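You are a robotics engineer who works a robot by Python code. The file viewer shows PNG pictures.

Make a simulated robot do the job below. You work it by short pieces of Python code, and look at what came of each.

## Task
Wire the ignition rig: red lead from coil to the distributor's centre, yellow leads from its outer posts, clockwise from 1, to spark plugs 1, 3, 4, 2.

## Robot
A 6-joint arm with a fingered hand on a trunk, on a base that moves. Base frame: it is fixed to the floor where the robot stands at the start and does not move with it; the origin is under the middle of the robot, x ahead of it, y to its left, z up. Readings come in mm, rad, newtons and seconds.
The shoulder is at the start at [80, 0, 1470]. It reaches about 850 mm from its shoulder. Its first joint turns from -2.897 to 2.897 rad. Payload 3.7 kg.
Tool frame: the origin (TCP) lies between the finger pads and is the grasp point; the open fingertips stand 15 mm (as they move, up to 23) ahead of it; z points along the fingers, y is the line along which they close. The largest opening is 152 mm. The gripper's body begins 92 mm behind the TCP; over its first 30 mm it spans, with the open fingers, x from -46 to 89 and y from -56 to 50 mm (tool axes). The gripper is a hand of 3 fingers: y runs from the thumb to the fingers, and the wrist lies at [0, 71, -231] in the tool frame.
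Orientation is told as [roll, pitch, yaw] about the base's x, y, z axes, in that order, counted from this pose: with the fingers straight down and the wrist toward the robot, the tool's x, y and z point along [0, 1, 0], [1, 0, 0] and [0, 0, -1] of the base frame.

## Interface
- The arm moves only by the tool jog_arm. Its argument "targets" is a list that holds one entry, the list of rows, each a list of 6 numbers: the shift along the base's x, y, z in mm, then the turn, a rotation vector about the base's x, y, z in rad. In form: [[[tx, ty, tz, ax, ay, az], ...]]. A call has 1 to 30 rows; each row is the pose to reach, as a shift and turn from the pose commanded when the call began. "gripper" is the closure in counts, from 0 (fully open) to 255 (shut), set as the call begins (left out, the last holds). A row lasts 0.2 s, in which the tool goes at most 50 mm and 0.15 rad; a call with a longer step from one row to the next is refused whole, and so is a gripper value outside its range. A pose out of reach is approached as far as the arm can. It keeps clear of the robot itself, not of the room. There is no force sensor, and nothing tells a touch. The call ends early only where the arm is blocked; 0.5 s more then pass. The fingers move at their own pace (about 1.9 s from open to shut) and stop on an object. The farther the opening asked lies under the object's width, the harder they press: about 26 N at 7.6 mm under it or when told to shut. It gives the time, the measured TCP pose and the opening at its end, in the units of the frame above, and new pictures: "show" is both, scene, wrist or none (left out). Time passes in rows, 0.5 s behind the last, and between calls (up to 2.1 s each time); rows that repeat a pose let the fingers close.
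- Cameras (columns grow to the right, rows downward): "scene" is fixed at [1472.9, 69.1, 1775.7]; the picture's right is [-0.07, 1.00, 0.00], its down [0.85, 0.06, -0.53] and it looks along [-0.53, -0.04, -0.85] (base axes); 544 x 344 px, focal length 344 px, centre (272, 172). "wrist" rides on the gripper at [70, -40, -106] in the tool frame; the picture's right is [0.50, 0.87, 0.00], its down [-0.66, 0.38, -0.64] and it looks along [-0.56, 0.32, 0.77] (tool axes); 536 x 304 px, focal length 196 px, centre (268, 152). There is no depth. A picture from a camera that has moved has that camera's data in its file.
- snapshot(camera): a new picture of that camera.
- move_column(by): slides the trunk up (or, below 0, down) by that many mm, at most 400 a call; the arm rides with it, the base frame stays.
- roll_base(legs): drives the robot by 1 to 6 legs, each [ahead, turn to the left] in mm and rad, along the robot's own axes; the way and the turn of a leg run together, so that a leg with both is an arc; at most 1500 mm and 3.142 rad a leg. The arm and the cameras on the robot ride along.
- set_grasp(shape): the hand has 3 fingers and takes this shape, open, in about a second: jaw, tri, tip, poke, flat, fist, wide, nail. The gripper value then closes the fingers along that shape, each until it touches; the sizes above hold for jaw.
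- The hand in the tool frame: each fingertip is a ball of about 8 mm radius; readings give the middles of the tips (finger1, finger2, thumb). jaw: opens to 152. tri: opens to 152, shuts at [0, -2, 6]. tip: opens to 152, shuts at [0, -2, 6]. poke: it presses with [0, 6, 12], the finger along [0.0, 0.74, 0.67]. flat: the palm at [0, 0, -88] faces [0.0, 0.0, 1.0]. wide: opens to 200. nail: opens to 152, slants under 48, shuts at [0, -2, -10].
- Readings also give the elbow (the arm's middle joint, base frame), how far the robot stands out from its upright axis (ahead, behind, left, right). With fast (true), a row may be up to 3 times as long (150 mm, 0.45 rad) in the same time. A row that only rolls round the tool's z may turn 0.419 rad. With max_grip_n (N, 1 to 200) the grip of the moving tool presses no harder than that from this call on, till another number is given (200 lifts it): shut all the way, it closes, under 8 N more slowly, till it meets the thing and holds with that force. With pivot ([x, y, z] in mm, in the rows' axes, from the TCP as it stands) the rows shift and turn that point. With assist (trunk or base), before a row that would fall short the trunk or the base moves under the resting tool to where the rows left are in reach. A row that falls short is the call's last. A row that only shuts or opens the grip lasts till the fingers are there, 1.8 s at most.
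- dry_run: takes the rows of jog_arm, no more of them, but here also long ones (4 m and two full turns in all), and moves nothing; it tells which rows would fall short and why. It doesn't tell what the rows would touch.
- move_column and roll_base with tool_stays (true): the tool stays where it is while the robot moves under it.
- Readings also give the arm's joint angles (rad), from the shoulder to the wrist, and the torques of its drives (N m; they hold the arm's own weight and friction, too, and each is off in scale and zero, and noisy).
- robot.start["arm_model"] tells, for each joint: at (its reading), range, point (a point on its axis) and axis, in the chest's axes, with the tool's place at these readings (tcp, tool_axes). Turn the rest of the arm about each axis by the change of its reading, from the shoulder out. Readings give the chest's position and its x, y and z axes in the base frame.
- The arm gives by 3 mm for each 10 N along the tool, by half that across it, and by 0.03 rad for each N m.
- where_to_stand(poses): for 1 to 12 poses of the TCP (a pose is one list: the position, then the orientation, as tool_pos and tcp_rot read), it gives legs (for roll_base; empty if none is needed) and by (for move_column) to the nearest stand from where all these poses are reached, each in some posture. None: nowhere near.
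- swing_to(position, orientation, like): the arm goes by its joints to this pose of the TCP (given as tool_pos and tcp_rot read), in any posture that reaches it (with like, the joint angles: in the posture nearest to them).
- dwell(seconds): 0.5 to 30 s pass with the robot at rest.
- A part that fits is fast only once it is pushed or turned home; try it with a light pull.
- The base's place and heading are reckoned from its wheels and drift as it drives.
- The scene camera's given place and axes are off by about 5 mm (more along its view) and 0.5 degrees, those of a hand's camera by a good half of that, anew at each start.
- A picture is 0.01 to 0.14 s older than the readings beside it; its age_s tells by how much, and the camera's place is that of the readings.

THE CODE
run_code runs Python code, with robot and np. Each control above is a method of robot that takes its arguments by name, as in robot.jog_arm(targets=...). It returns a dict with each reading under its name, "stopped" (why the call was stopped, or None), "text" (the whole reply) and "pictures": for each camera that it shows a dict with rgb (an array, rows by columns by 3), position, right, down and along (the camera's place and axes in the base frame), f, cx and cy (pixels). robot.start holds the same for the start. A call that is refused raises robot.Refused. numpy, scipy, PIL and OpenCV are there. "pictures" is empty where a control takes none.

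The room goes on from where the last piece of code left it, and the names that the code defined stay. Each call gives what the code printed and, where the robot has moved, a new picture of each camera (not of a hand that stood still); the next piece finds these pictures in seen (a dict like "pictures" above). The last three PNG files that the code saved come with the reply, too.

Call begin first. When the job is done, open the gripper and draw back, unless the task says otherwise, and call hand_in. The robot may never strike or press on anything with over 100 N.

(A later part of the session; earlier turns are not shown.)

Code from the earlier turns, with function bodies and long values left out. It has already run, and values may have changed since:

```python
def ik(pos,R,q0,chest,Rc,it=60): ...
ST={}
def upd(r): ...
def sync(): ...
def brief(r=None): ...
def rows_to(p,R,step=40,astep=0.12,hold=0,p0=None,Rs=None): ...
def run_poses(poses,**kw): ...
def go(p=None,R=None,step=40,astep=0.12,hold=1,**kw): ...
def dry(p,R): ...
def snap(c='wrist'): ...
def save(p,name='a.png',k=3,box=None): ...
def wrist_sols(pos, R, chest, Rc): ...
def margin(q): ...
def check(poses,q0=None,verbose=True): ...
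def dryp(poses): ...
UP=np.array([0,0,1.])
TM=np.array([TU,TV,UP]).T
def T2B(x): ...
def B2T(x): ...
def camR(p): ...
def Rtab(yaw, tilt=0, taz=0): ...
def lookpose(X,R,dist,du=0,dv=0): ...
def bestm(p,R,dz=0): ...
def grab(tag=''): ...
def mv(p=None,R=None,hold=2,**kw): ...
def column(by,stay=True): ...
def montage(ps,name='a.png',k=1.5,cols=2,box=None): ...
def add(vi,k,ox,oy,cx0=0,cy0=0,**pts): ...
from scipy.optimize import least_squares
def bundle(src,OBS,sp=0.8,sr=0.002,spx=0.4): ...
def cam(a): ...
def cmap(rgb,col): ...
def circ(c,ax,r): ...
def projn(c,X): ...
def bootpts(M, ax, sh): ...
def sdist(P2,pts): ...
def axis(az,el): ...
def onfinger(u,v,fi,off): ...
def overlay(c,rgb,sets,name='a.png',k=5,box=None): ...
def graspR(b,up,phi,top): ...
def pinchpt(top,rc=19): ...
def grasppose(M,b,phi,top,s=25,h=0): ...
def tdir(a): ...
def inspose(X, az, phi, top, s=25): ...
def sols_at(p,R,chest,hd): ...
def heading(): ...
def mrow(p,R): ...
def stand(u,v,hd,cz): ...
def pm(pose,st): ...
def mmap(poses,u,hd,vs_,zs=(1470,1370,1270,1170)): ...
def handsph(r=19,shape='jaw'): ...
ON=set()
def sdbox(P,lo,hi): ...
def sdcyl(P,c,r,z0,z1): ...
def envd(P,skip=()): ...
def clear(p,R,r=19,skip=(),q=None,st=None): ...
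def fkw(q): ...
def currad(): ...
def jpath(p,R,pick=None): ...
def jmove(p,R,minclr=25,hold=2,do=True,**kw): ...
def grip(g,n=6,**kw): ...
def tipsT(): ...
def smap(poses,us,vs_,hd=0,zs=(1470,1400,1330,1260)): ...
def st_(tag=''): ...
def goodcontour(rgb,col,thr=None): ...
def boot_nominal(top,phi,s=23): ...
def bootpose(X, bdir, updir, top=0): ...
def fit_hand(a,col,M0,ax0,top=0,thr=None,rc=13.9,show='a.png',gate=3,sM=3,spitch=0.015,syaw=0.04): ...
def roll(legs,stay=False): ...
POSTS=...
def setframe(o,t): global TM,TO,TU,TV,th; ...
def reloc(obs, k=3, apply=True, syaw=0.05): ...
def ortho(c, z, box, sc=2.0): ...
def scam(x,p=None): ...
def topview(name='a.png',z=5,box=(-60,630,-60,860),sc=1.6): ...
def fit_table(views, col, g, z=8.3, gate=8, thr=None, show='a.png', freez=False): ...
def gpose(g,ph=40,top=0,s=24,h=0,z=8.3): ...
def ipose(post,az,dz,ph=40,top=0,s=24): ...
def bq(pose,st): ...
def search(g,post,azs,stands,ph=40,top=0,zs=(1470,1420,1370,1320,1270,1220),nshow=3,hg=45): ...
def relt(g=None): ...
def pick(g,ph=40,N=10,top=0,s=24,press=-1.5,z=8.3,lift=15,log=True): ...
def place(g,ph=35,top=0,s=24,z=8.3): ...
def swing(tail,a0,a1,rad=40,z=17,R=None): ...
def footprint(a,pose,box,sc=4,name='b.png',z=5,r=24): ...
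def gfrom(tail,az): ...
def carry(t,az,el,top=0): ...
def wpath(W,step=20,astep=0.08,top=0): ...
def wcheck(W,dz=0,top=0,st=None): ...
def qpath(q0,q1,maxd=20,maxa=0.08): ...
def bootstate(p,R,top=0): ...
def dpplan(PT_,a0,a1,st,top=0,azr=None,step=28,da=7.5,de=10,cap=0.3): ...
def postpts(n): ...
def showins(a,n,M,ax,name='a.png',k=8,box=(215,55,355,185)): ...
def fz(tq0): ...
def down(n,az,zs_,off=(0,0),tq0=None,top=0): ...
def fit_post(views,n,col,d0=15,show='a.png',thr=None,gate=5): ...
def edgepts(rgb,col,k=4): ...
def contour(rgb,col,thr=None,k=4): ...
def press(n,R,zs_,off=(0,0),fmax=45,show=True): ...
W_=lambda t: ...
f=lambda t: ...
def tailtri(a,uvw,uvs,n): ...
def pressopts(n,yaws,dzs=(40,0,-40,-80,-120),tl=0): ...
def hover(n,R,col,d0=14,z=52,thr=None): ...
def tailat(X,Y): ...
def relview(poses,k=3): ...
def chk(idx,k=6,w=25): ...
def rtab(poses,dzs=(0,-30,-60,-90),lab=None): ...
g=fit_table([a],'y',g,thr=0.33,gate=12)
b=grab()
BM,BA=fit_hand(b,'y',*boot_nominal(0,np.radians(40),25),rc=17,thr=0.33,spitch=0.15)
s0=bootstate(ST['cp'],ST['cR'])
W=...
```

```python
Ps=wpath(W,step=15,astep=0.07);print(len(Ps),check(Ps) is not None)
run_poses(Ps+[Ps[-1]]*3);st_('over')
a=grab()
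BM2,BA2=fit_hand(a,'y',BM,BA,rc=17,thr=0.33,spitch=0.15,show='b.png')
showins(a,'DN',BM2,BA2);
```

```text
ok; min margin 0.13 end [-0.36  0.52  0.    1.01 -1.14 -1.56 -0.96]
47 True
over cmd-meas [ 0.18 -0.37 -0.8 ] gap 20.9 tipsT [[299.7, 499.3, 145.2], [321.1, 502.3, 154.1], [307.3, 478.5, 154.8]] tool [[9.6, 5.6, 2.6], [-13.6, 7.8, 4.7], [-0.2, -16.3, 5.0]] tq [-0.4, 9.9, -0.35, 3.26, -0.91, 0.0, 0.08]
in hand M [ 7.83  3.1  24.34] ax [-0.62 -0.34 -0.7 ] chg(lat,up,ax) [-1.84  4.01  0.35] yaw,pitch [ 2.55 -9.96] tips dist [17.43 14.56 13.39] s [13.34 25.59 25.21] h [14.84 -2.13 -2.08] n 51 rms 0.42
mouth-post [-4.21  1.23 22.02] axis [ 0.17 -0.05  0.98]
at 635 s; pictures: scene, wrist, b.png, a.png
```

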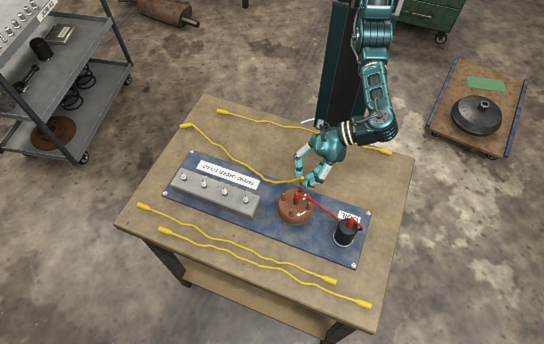

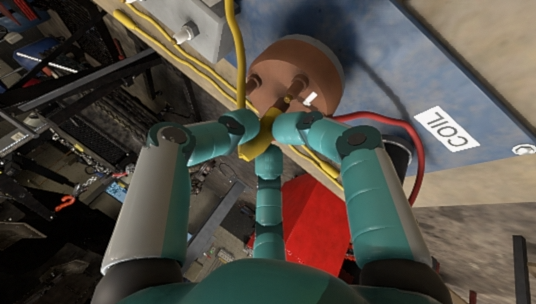

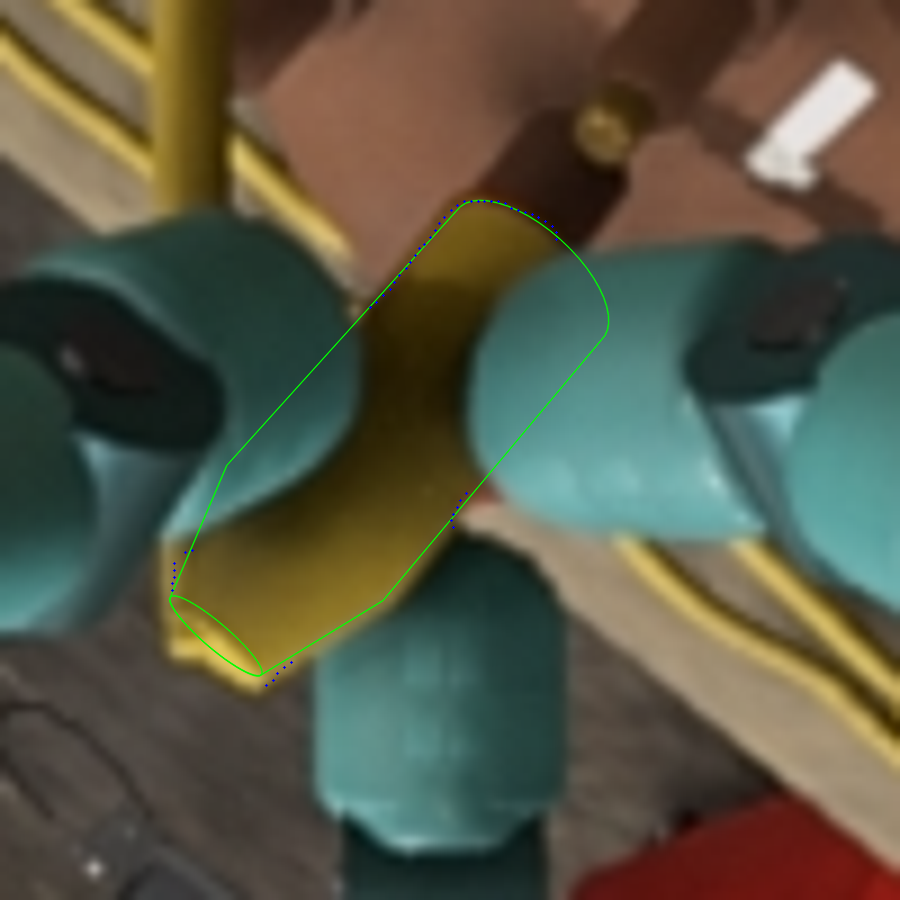

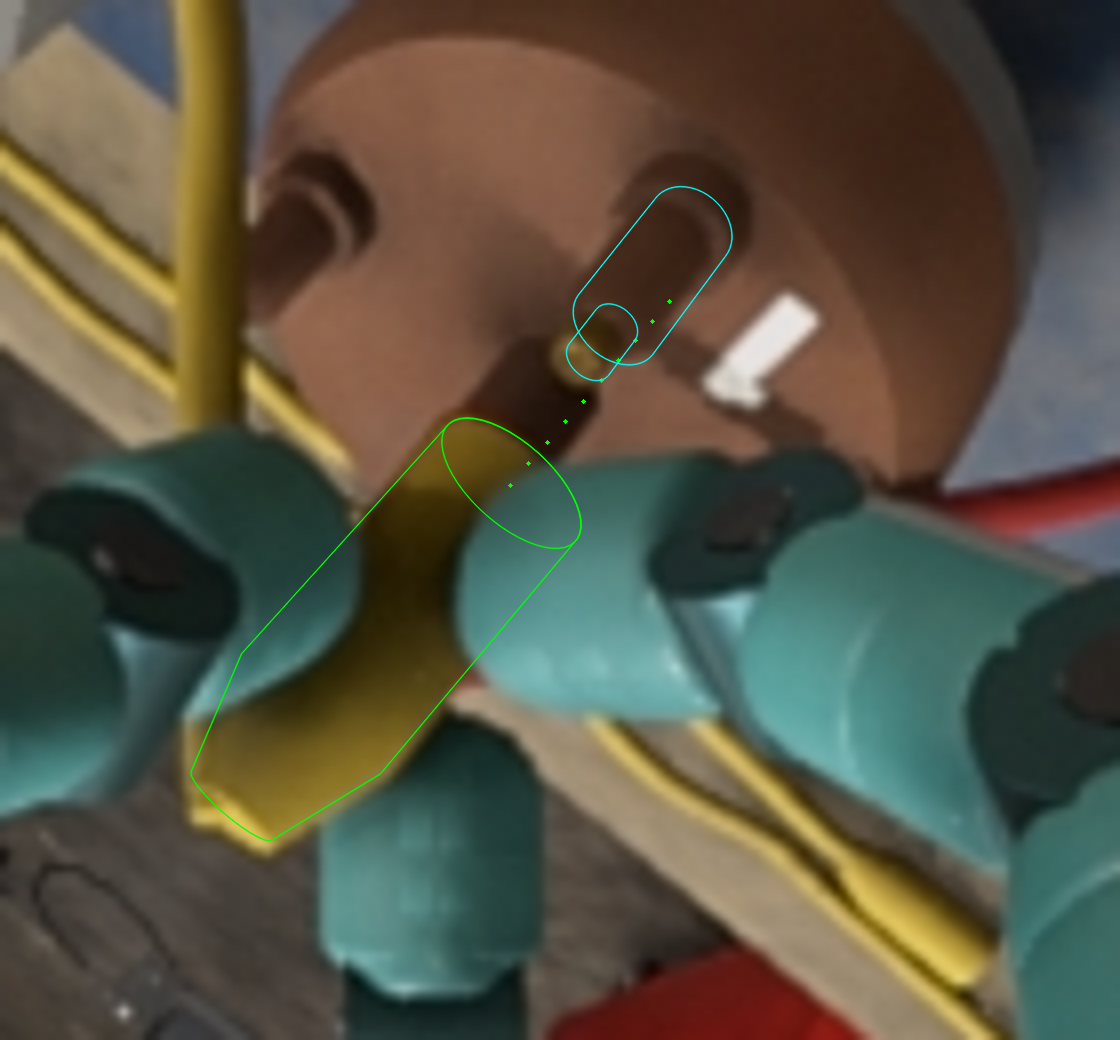

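```python
BM,BA=BM2,BA2
mv(*carry(np.array(POSTS['DN'])+[0,0,12],150,90),step=4,astep=0.04,hold=3)
a=grab()
BM2,BA2=fit_hand(a,'y',BM,BA,rc=17,thr=0.33,spitch=0.15,show=None)
showins(a,'DN',BM2,BA2)
topview('b.png')
```

```text
in hand M [ 7.92  3.25 24.43] ax [-0.65 -0.34 -0.68] chg(lat,up,ax) [ 0.09  0.05 -0.17] yaw,pitch [ 0.83 -1.76] tips dist [17.78 14.27 13.95] s [12.98 25.87 25.12] h [17.37  2.75  1.74] n 52 rms 0.42
mouth-post [-0.83  1.02 10.87] axis [ 0.03 -0.01  1.  ]
at 637 s; pictures: scene, wrist, a.png, b.png
```

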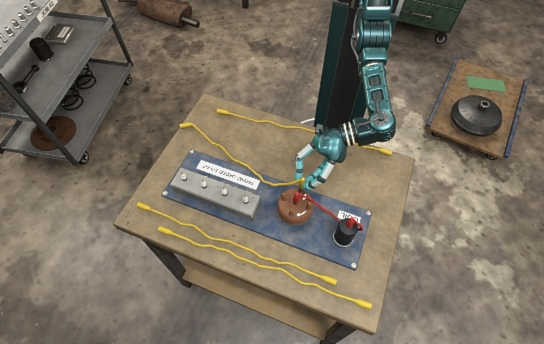

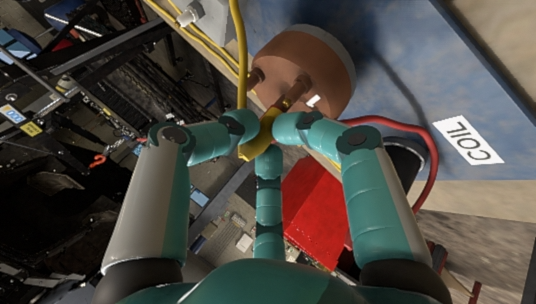

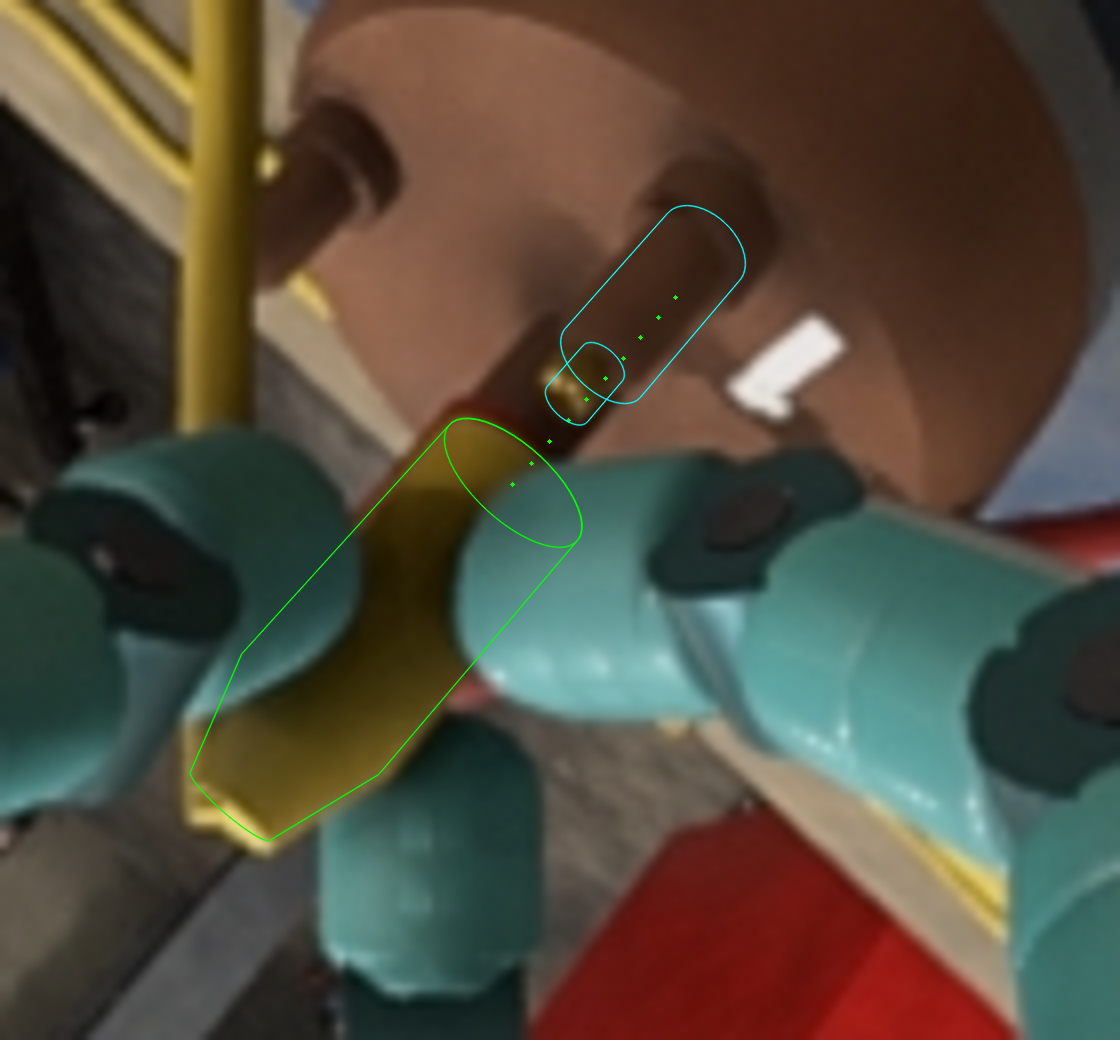

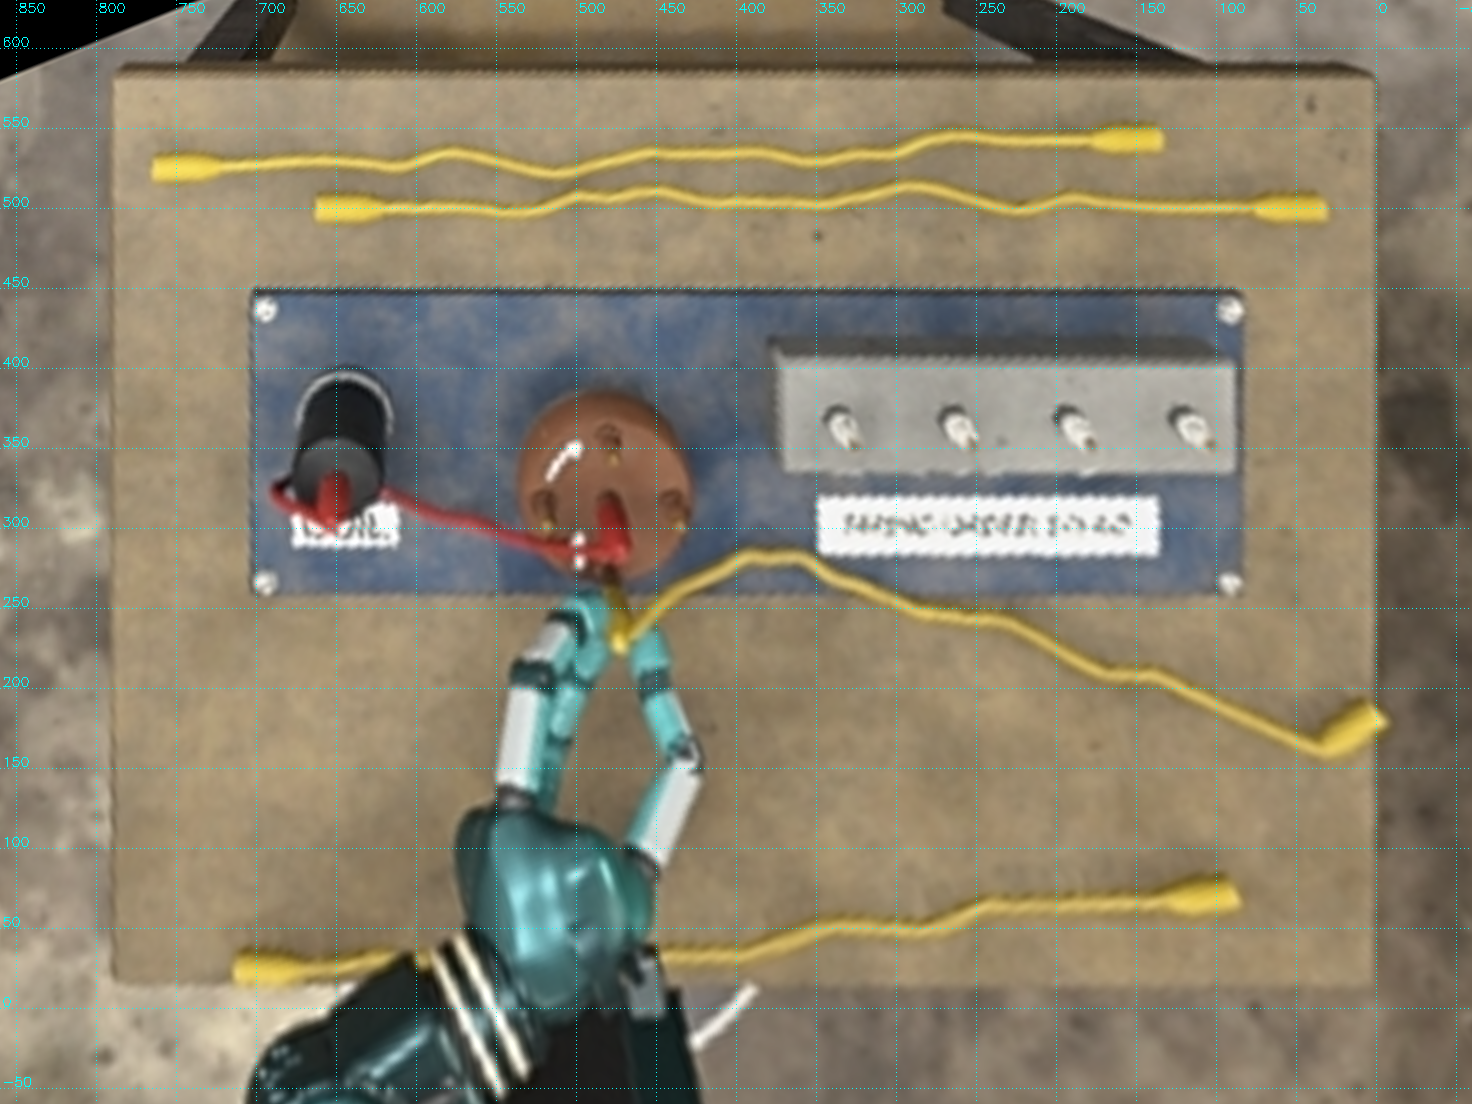

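```python
def pinat(a,n,X,Y,k=8,box=(215,55)):
    c=cam(a);pc=np.array(POSTS[n]);x=np.array([X/k+box[0],Y/k+box[1]])
    r=least_squares(lambda d:np.r_[(projn(c,T2B(pc+d))[0]-x)/0.3,d/np.array([1.2,1.2,1.0])],np.zeros(3));print('pin off',r.x);return r.x
d=pinat(a,'DN',566,392)
BM,BA=BM2,BA2
off=d[:2]
tq=down('DN',150,[10,5,1],off=off)
```

```text
pin off [-0.48 -0.86 -0.57]
z 10 err [-1.1  1.6 -0.9] F [0. 0. 0.] tips [[9.6, 5.6, 2.6], [-13.6, 7.8, 4.7], [-0.2, -16.3, 5.0]] mouth-post [-2.65 -0.03  9.31] axis [ 0. -0.  1.]
z 5 err [-0.3  2.7 -1.1] F [-0.2 -0.2 -0.2] tips [[9.6, 5.6, 2.6], [-13.6, 7.8, 4.7], [-0.2, -16.3, 5.0]] mouth-post [-0.85  0.8   4.48] axis [-0. -0.  1.]
z 1 err [-0.2  2.5 -0.2] F [ 1.  -0.4 -0.3] tips [[9.6, 5.6, 2.6], [-13.6, 7.8, 4.7], [-0.2, -16.3, 5.0]] mouth-post [-0.    0.39  0.95] axis [-0. -0.  1.]
at 639 s; pictures: scene, wrist, a.png
```

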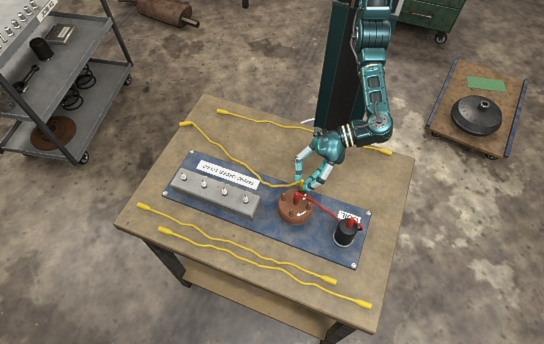

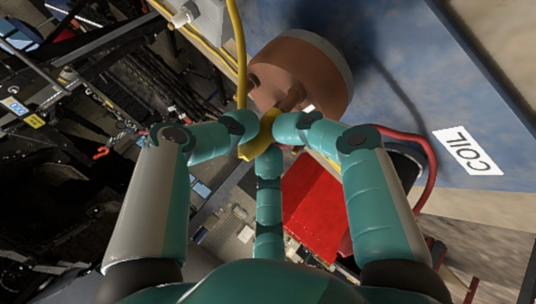

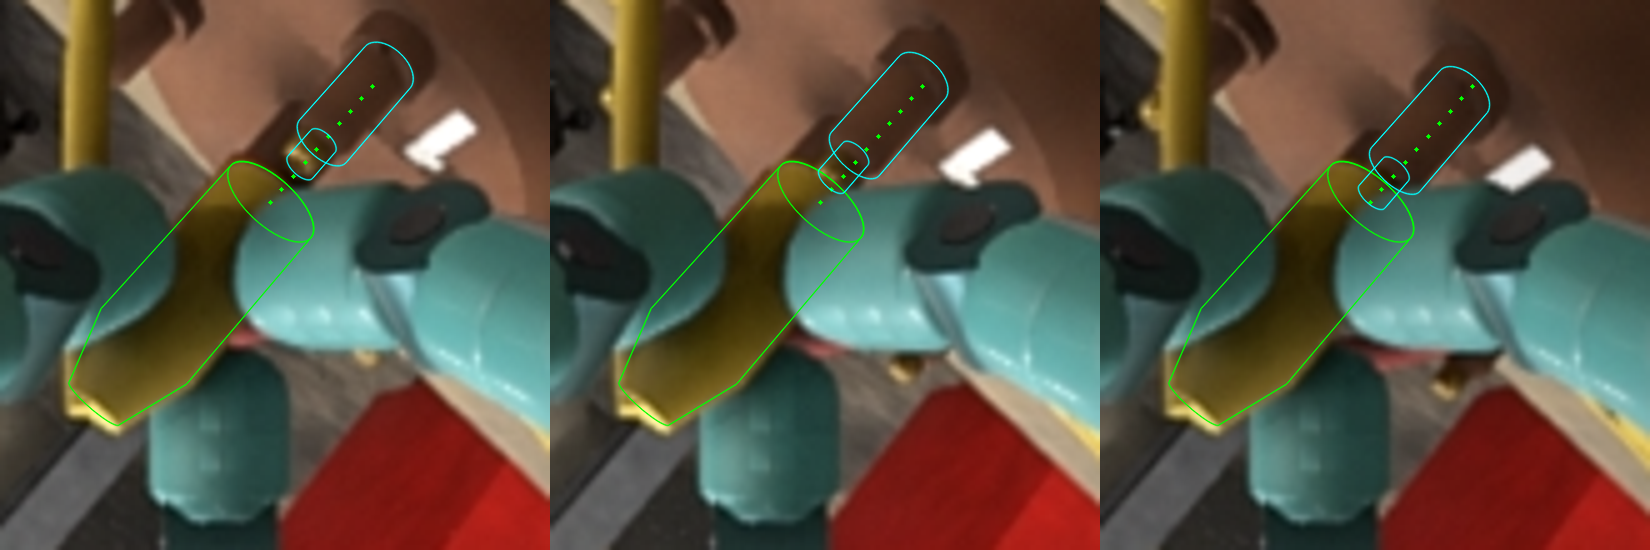

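```python
off=np.array([-0.5,-2.0])
down('DN',150,[-3,-7,-10],off=off,tq0=tq);
```

```text
z -3 err [-0.7  2.3 -2.7] F [-0.2 -0.3 -0.3] tips [[9.6, 5.6, 2.6], [-13.6, 7.8, 4.7], [-0.2, -16.3, 5.0]] mouth-post [-0.9  -0.11 -4.36] axis [-0. -0.  1.]
z -7 err [-0.3  0.9 -0.1] F [ 0.1 -0.3  0. ] tips [[9.6, 5.6, 2.6], [-13.6, 7.8, 4.7], [-0.2, -16.3, 5.0]] mouth-post [-0.81 -0.56 -7.36] axis [-0. -0.  1.]
z -10 err [-0.7  1.6  0.8] F [ 0.7 -0.8  2.5] tips [[9.6, 5.6, 2.6], [-13.6, 7.8, 4.7], [0.0, -17.3, 5.8]] mouth-post [-1.32 -1.13 -9.07] axis [-0.01  0.    1.  ]
at 641 s; pictures: scene, wrist, a.png
```

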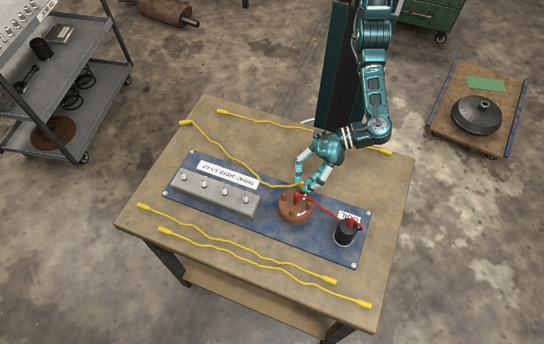

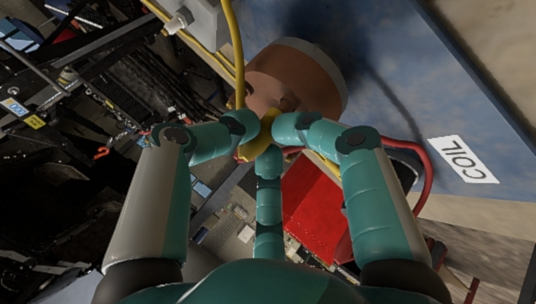

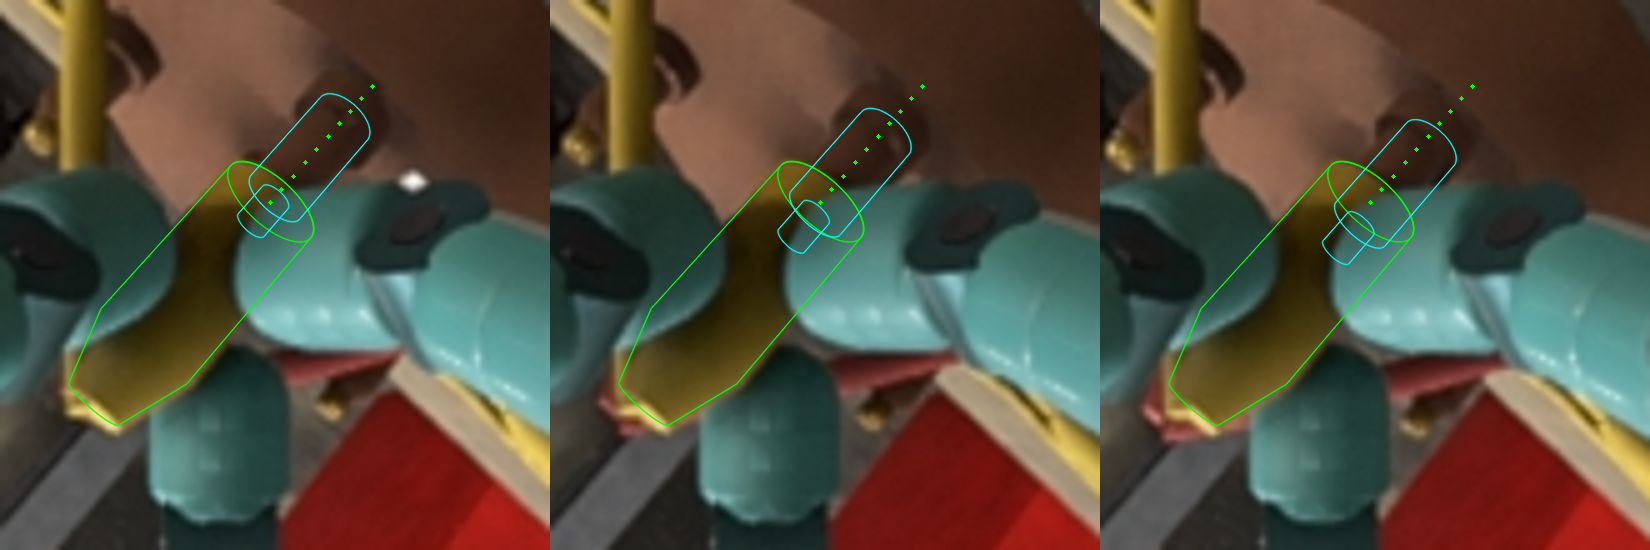

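```python
off=np.array([0.0,-1.5])
down('DN',150,[-13,-16,-18],off=off,tq0=tq);
```

```text
z -13 err [-1.   3.1  2.1] F [-2.1  0.3  4.6] tips [[7.9, 5.3, 2.1], [-13.6, 7.8, 4.7], [-0.5, -16.2, 6.2]] mouth-post [ -1.29   1.06 -10.42] axis [-0.01  0.    1.  ]
z -16 err [-1.5  2.2  0.5] F [-1.2 -0.4  3.5] tips [[7.5, 3.8, 2.1], [-13.7, 7.8, 4.2], [-0.5, -16.2, 6.2]] mouth-post [ -1.73   0.48 -14.55] axis [-0. -0.  1.]
z -18 err [-2.6  1.8  2.3] F [-2.7  1.2  5.2] tips [[6.5, 3.6, 1.9], [-12.9, 8.0, 6.2], [-0.5, -16.2, 6.2]] mouth-post [ -2.26  -0.24 -15.56] axis [-0.01 -0.    1.  ]
at 644 s; pictures: scene, wrist, a.png
```

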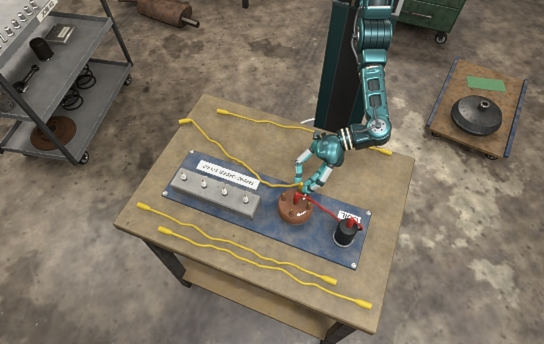

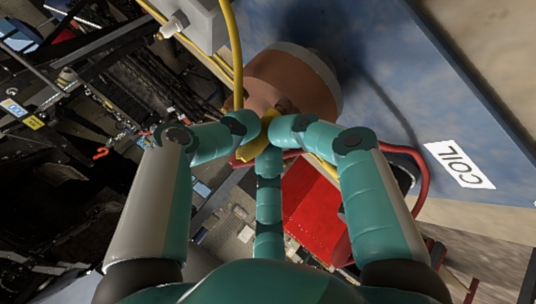

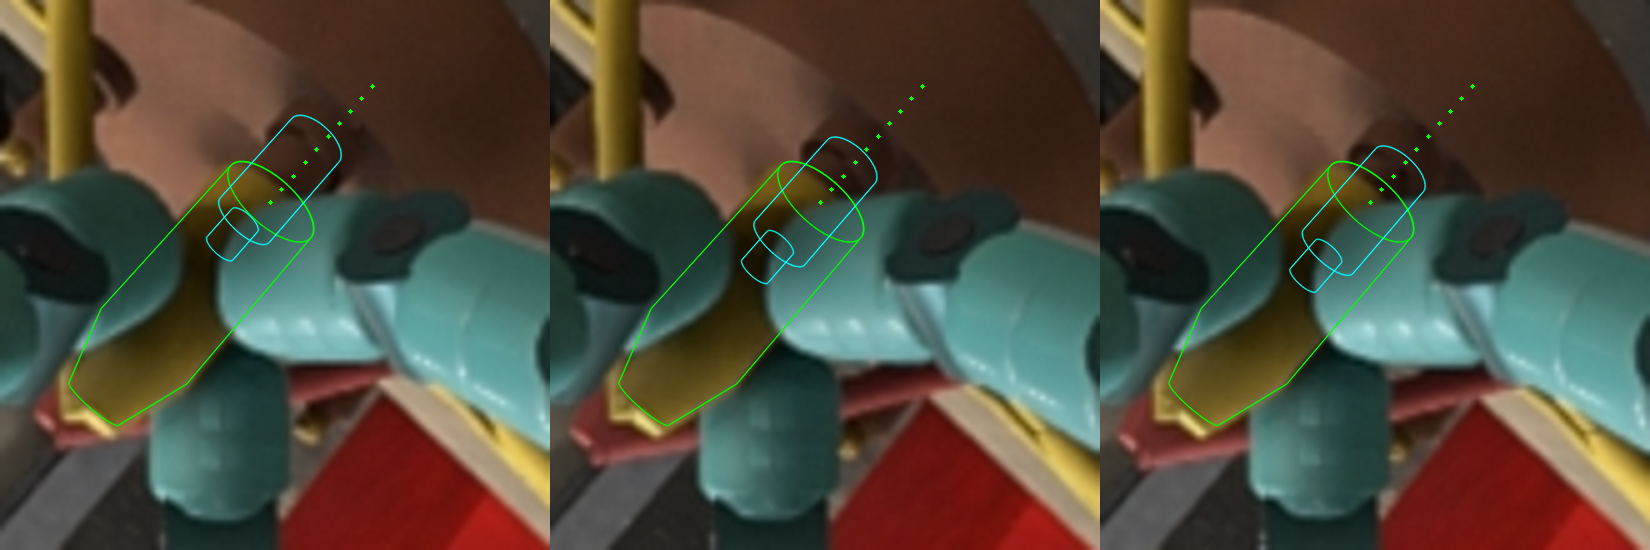

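```python
mv(*carry(np.array(POSTS['DN'])+[-1,-1.5,-15],150,90),step=3,hold=2)
a=grab();print((ST['p']-ST['cp'])@TM,fz(tq))
BM2,BA2=fit_hand(a,'y',BM+BA*1.5,BA,rc=15,thr=0.33,spitch=0.15,show='b.png',syaw=0.08)
showins(a,'DN',BM2,BA2);
```

```text
[-0.64  2.97 -0.03] [-2.42  0.98  1.15]
in hand M [ 5.69  3.33 26.02] ax [-0.57 -0.34 -0.75] chg(lat,up,ax) [ 1.26 -2.41 -1.16] yaw,pitch [-2.68  5.22] tips dist [16.69 13.93 13.66] s [17.44 23.79 25.02] h [18.19  5.55  3.7 ] n 44 rms 0.39
mouth-post [  1.07   0.82 -14.92] axis [-0.1   0.    0.99]
at 645 s; pictures: scene, wrist, b.png, a.png
```

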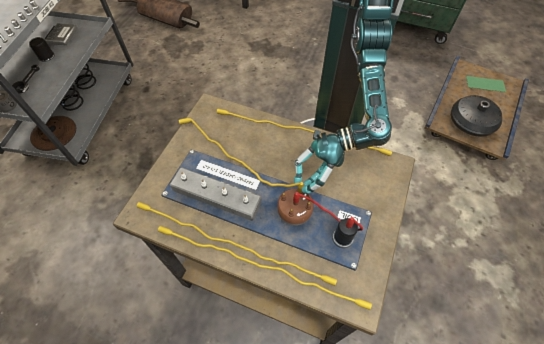

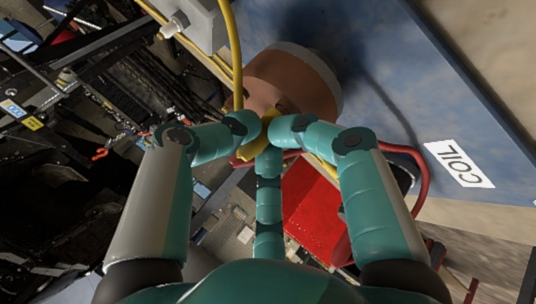

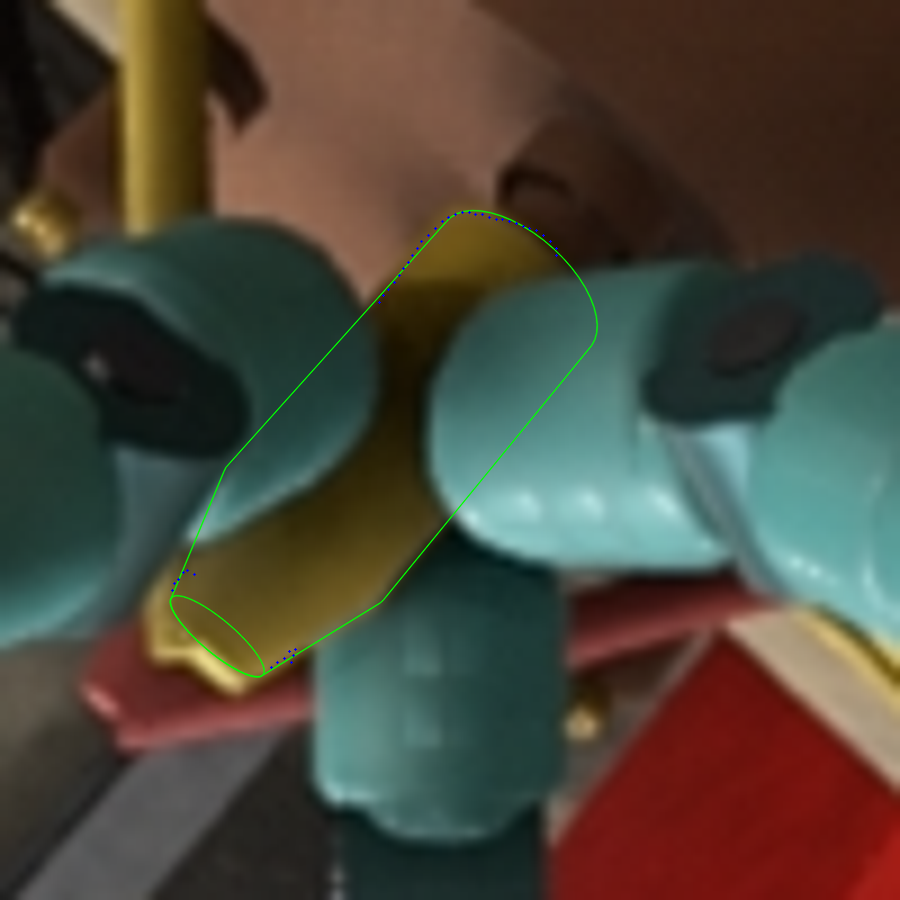

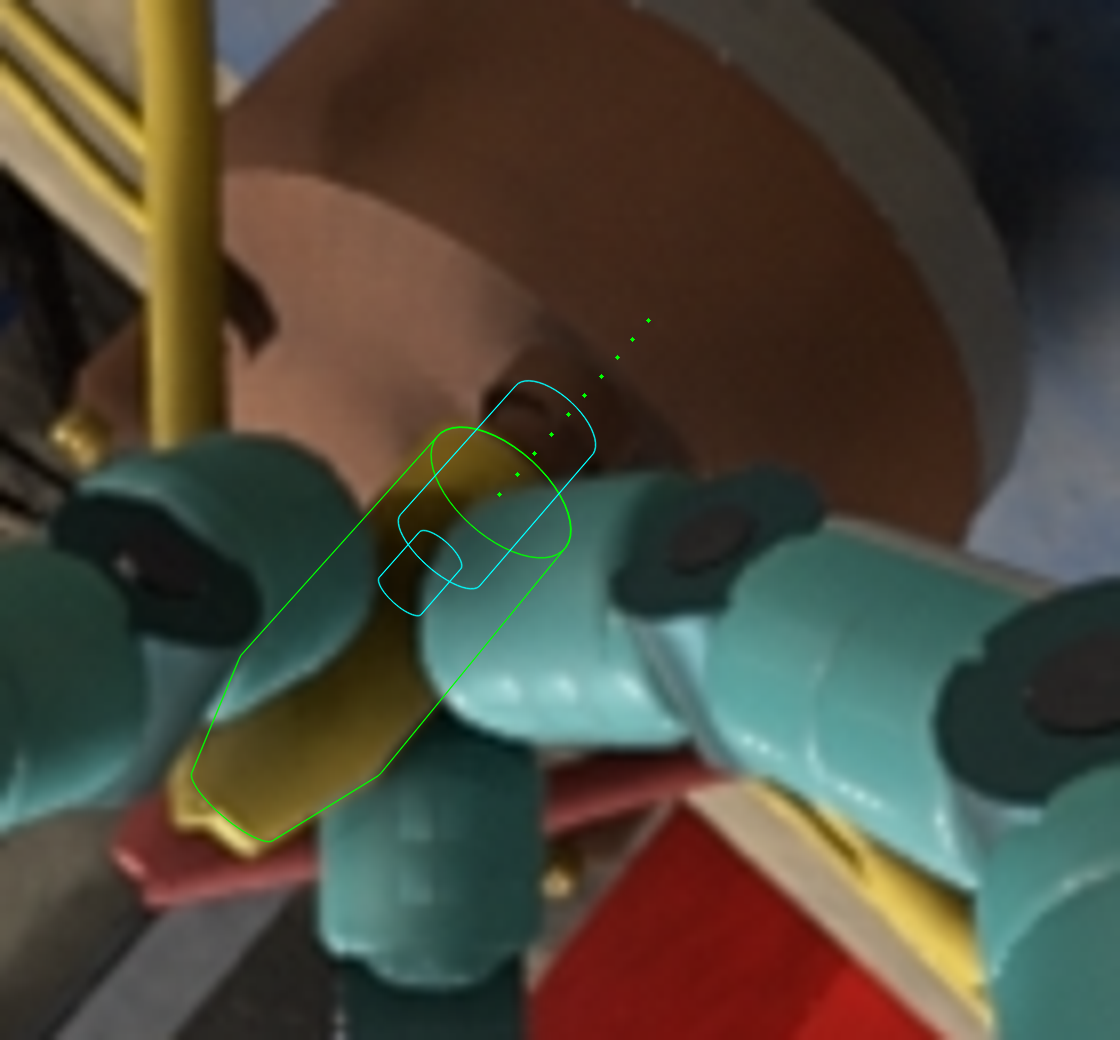

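```python
grip(200,6,max_grip_n=200);a=grab();st_('open')
x=fit_post([a],'DN','y',d0=14)
```

```text
open cmd-meas [-0.   -1.61  0.63] gap 32.5 tipsT [[294.3, 502.0, 92.5], [326.6, 509.0, 118.8], [305.8, 470.3, 118.7]] tool [[20.9, 12.4, 5.9], [-21.3, 13.7, 7.0], [-0.1, -24.8, 5.8]] tq [-0.39, 9.35, -0.27, 3.25, -1.0, -0.08, 0.11]
DN mouth-post [  3.91   0.08 -16.83] tilt deg [ 1.57 -0.14] n [114] rms 0.41
at 647 s; pictures: scene, wrist, a.png
```

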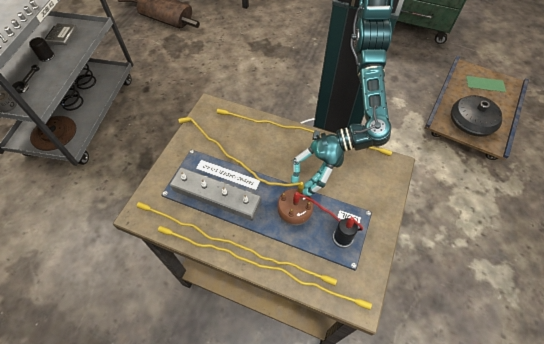

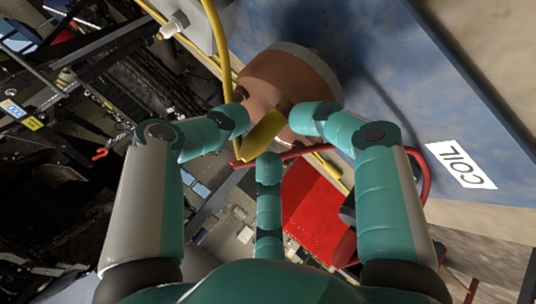

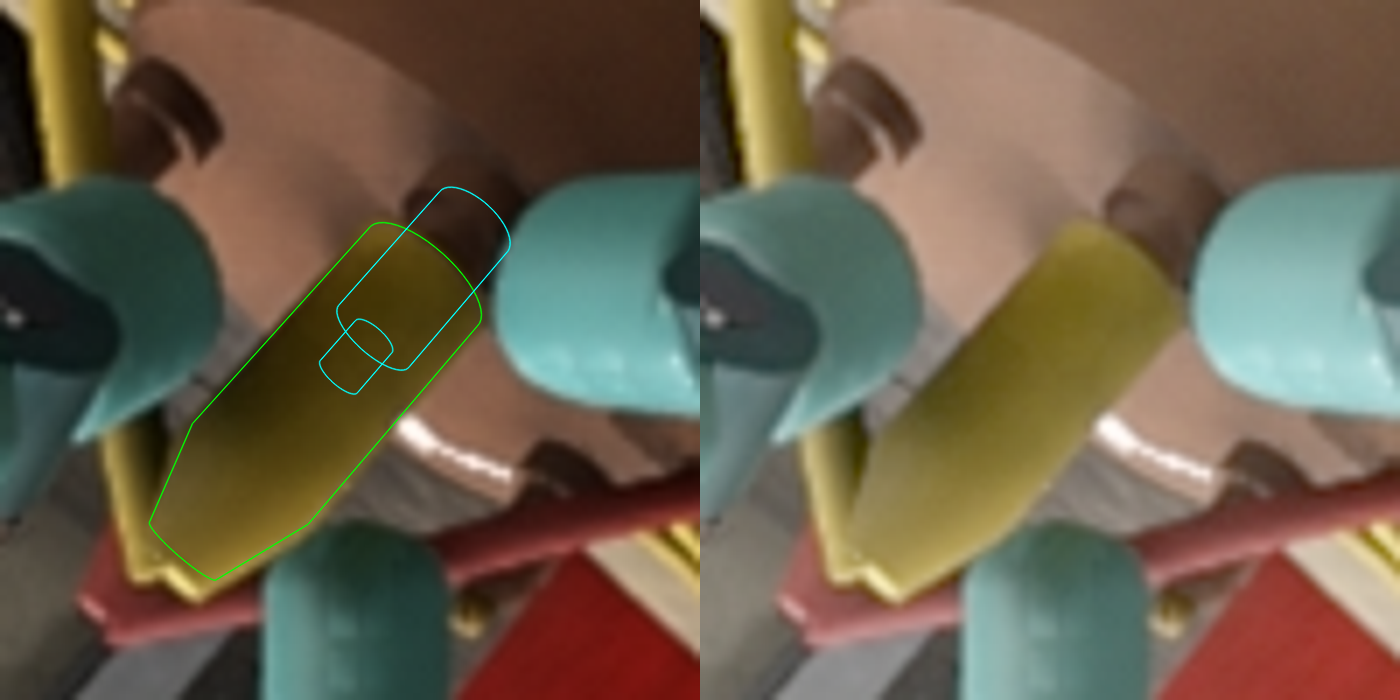

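```python
ON.add('DN')
mv(ST['cp']+tdir(np.radians(150))*22+UP*14,step=6,hold=1);v1=grab()
mv(ST['cp']+tdir(np.radians(150))*10+UP*45,step=12,hold=2);v2=grab()
x=fit_post([v1,v2],'DN','y',d0=14,thr=0.28)
pressopts('DN',[2.0,2.3,2.6,2.9,-3.0,-2.7,-2.4],dzs=(0,-40,-80,-120,-160))
```

```text
DN mouth-post [  0.12  -0.65 -15.56] tilt deg [-2.11  0.74] n [89, 88] rms 0.54
2.00 ['0: 0.51 q7 -1.7', '-40: 0.40 q7 -1.8', '-80: 0.30 q7 -1.9', '-120: 0.22 q7 -2.0', '-160: 0.14 q7 -2.1']
2.30 ['0: 0.63 q7 -2.0', '-40: 0.52 q7 -2.1', '-80: 0.42 q7 -2.2', '-120: 0.32 q7 -2.3', '-160: 0.24 q7 -2.3']
2.60 ['0: 0.52 q7 -2.4', '-40: 0.46 q7 -2.4', '-80: 0.41 q7 -2.5', '-120: 0.37 q7 -2.6', '-160: 0.31 q7 -2.6']
2.90 ['0: 0.18 q7 -2.8', '-40: 0.15 q7 -2.8', '-80: 0.12 q7 -2.8', '-120: 0.10 q7 -2.9', '-160: 0.08 q7 -2.9']
-3.00 ['0: 0.00 q7 3.0', '-40: -1.00 q7 3.0', '-80: -1.00', '-120: -1.00', '-160: -1.00']
-2.70 ['0: 0.35 q7 2.6', '-40: 0.31 q7 2.6', '-80: 0.27 q7 2.7', '-120: 0.24 q7 2.7', '-160: 0.21 q7 2.7']
-2.40 ['0: 0.68 q7 2.2', '-40: 0.57 q7 2.3', '-80: 0.47 q7 2.4', '-120: 0.37 q7 2.4', '-160: 0.28 q7 2.5']
at 650 s; pictures: scene, wrist, a.png
```

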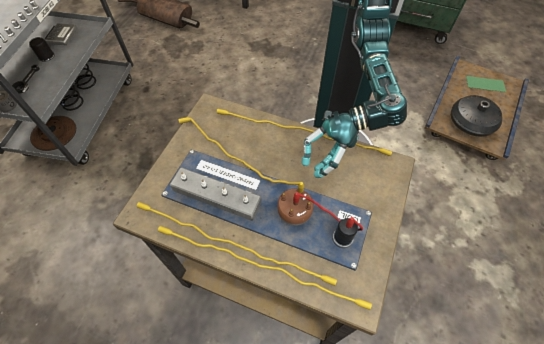

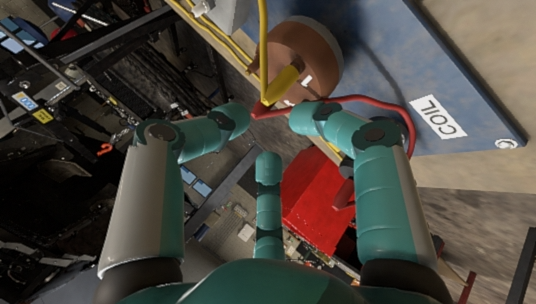

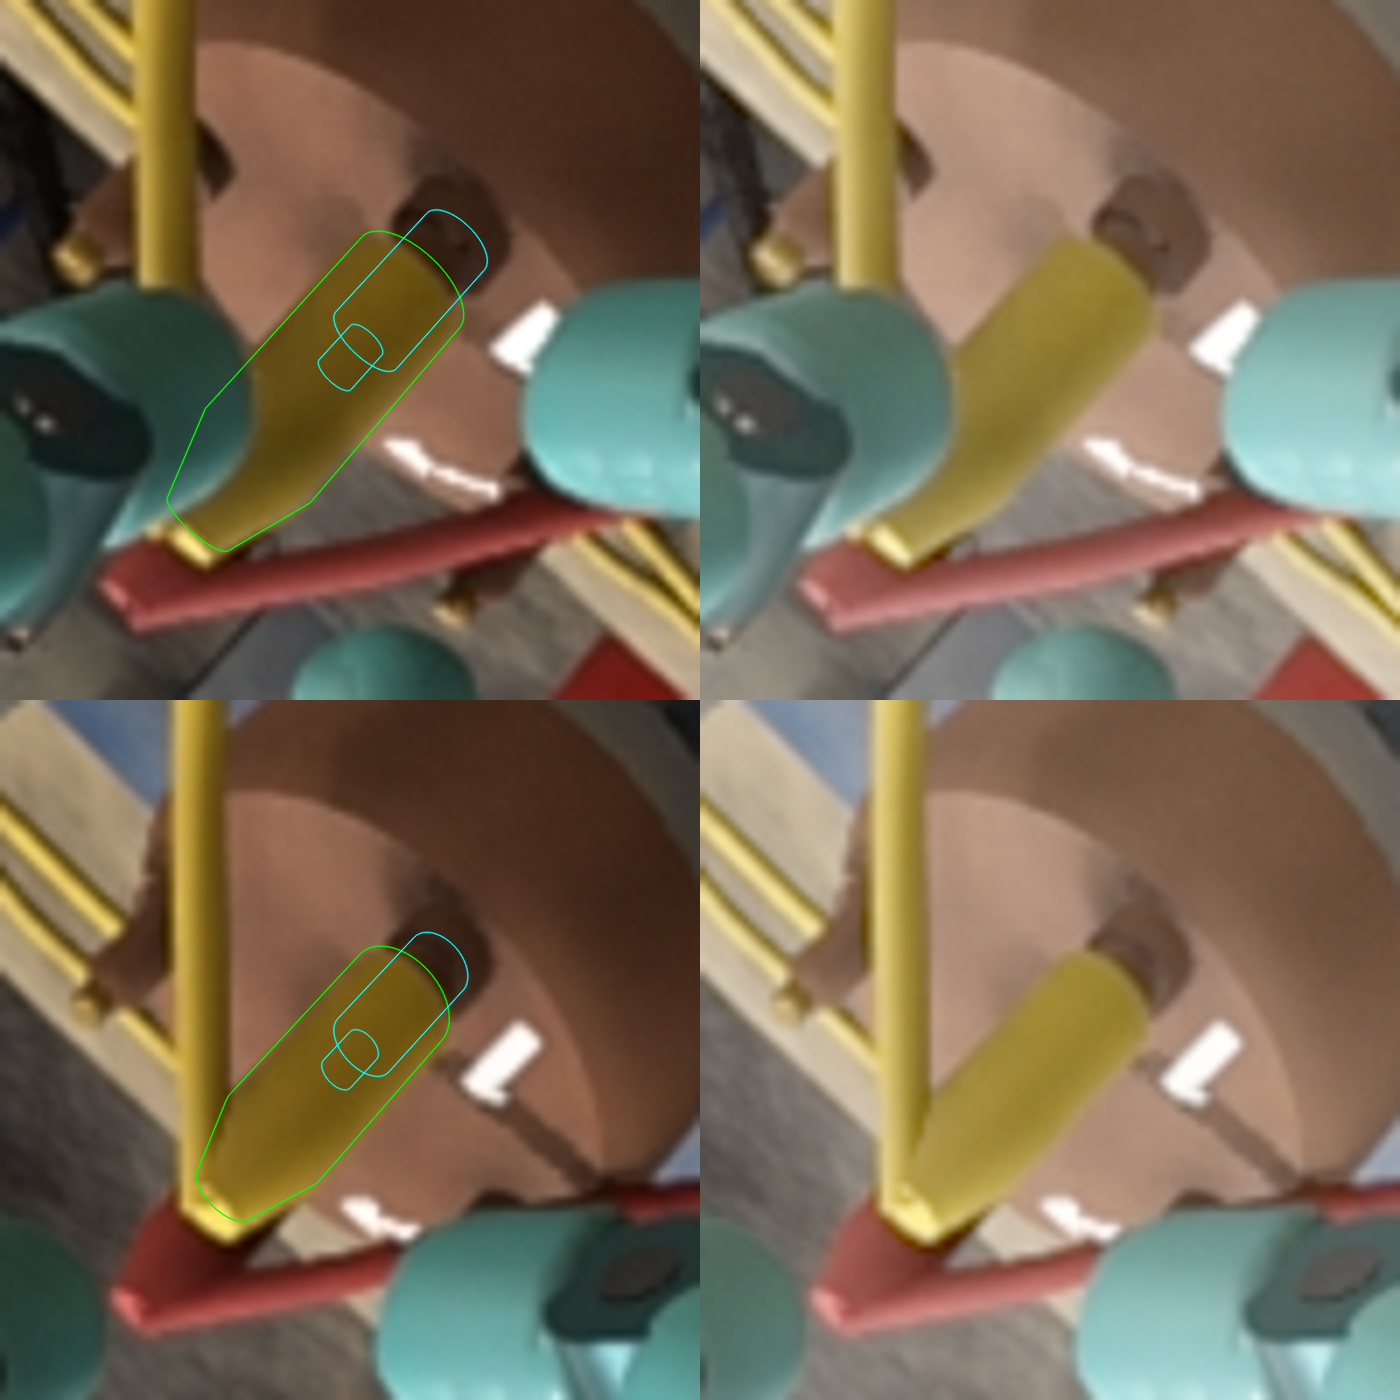

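```python
Rv=Rtab(2.2);pc=np.array(POSTS['DN'])
print(clear(T2B(pc+[0,0,34]),Rv,8,skip=('DN',)))
mv(ST['cp']+UP*15,hold=0,gripper=150)
jmove(T2B(pc+[0,0,85]),Rv,gripper=150)
hover('DN',Rv,'y',d0=13)
```

```text
(11.5, 'DC', 25)
jpath 10 clear (29.2, 'DN', 24) box [281. 489. 166.] [316. 509. 192.] q [-0.14  0.7   0.    1.08 -0.61 -1.43 -2.08]
tool-post [ 0.52  1.81 50.15] cmd [-0.  0. 52.]
at 655 s; pictures: scene, wrist, a.png
```

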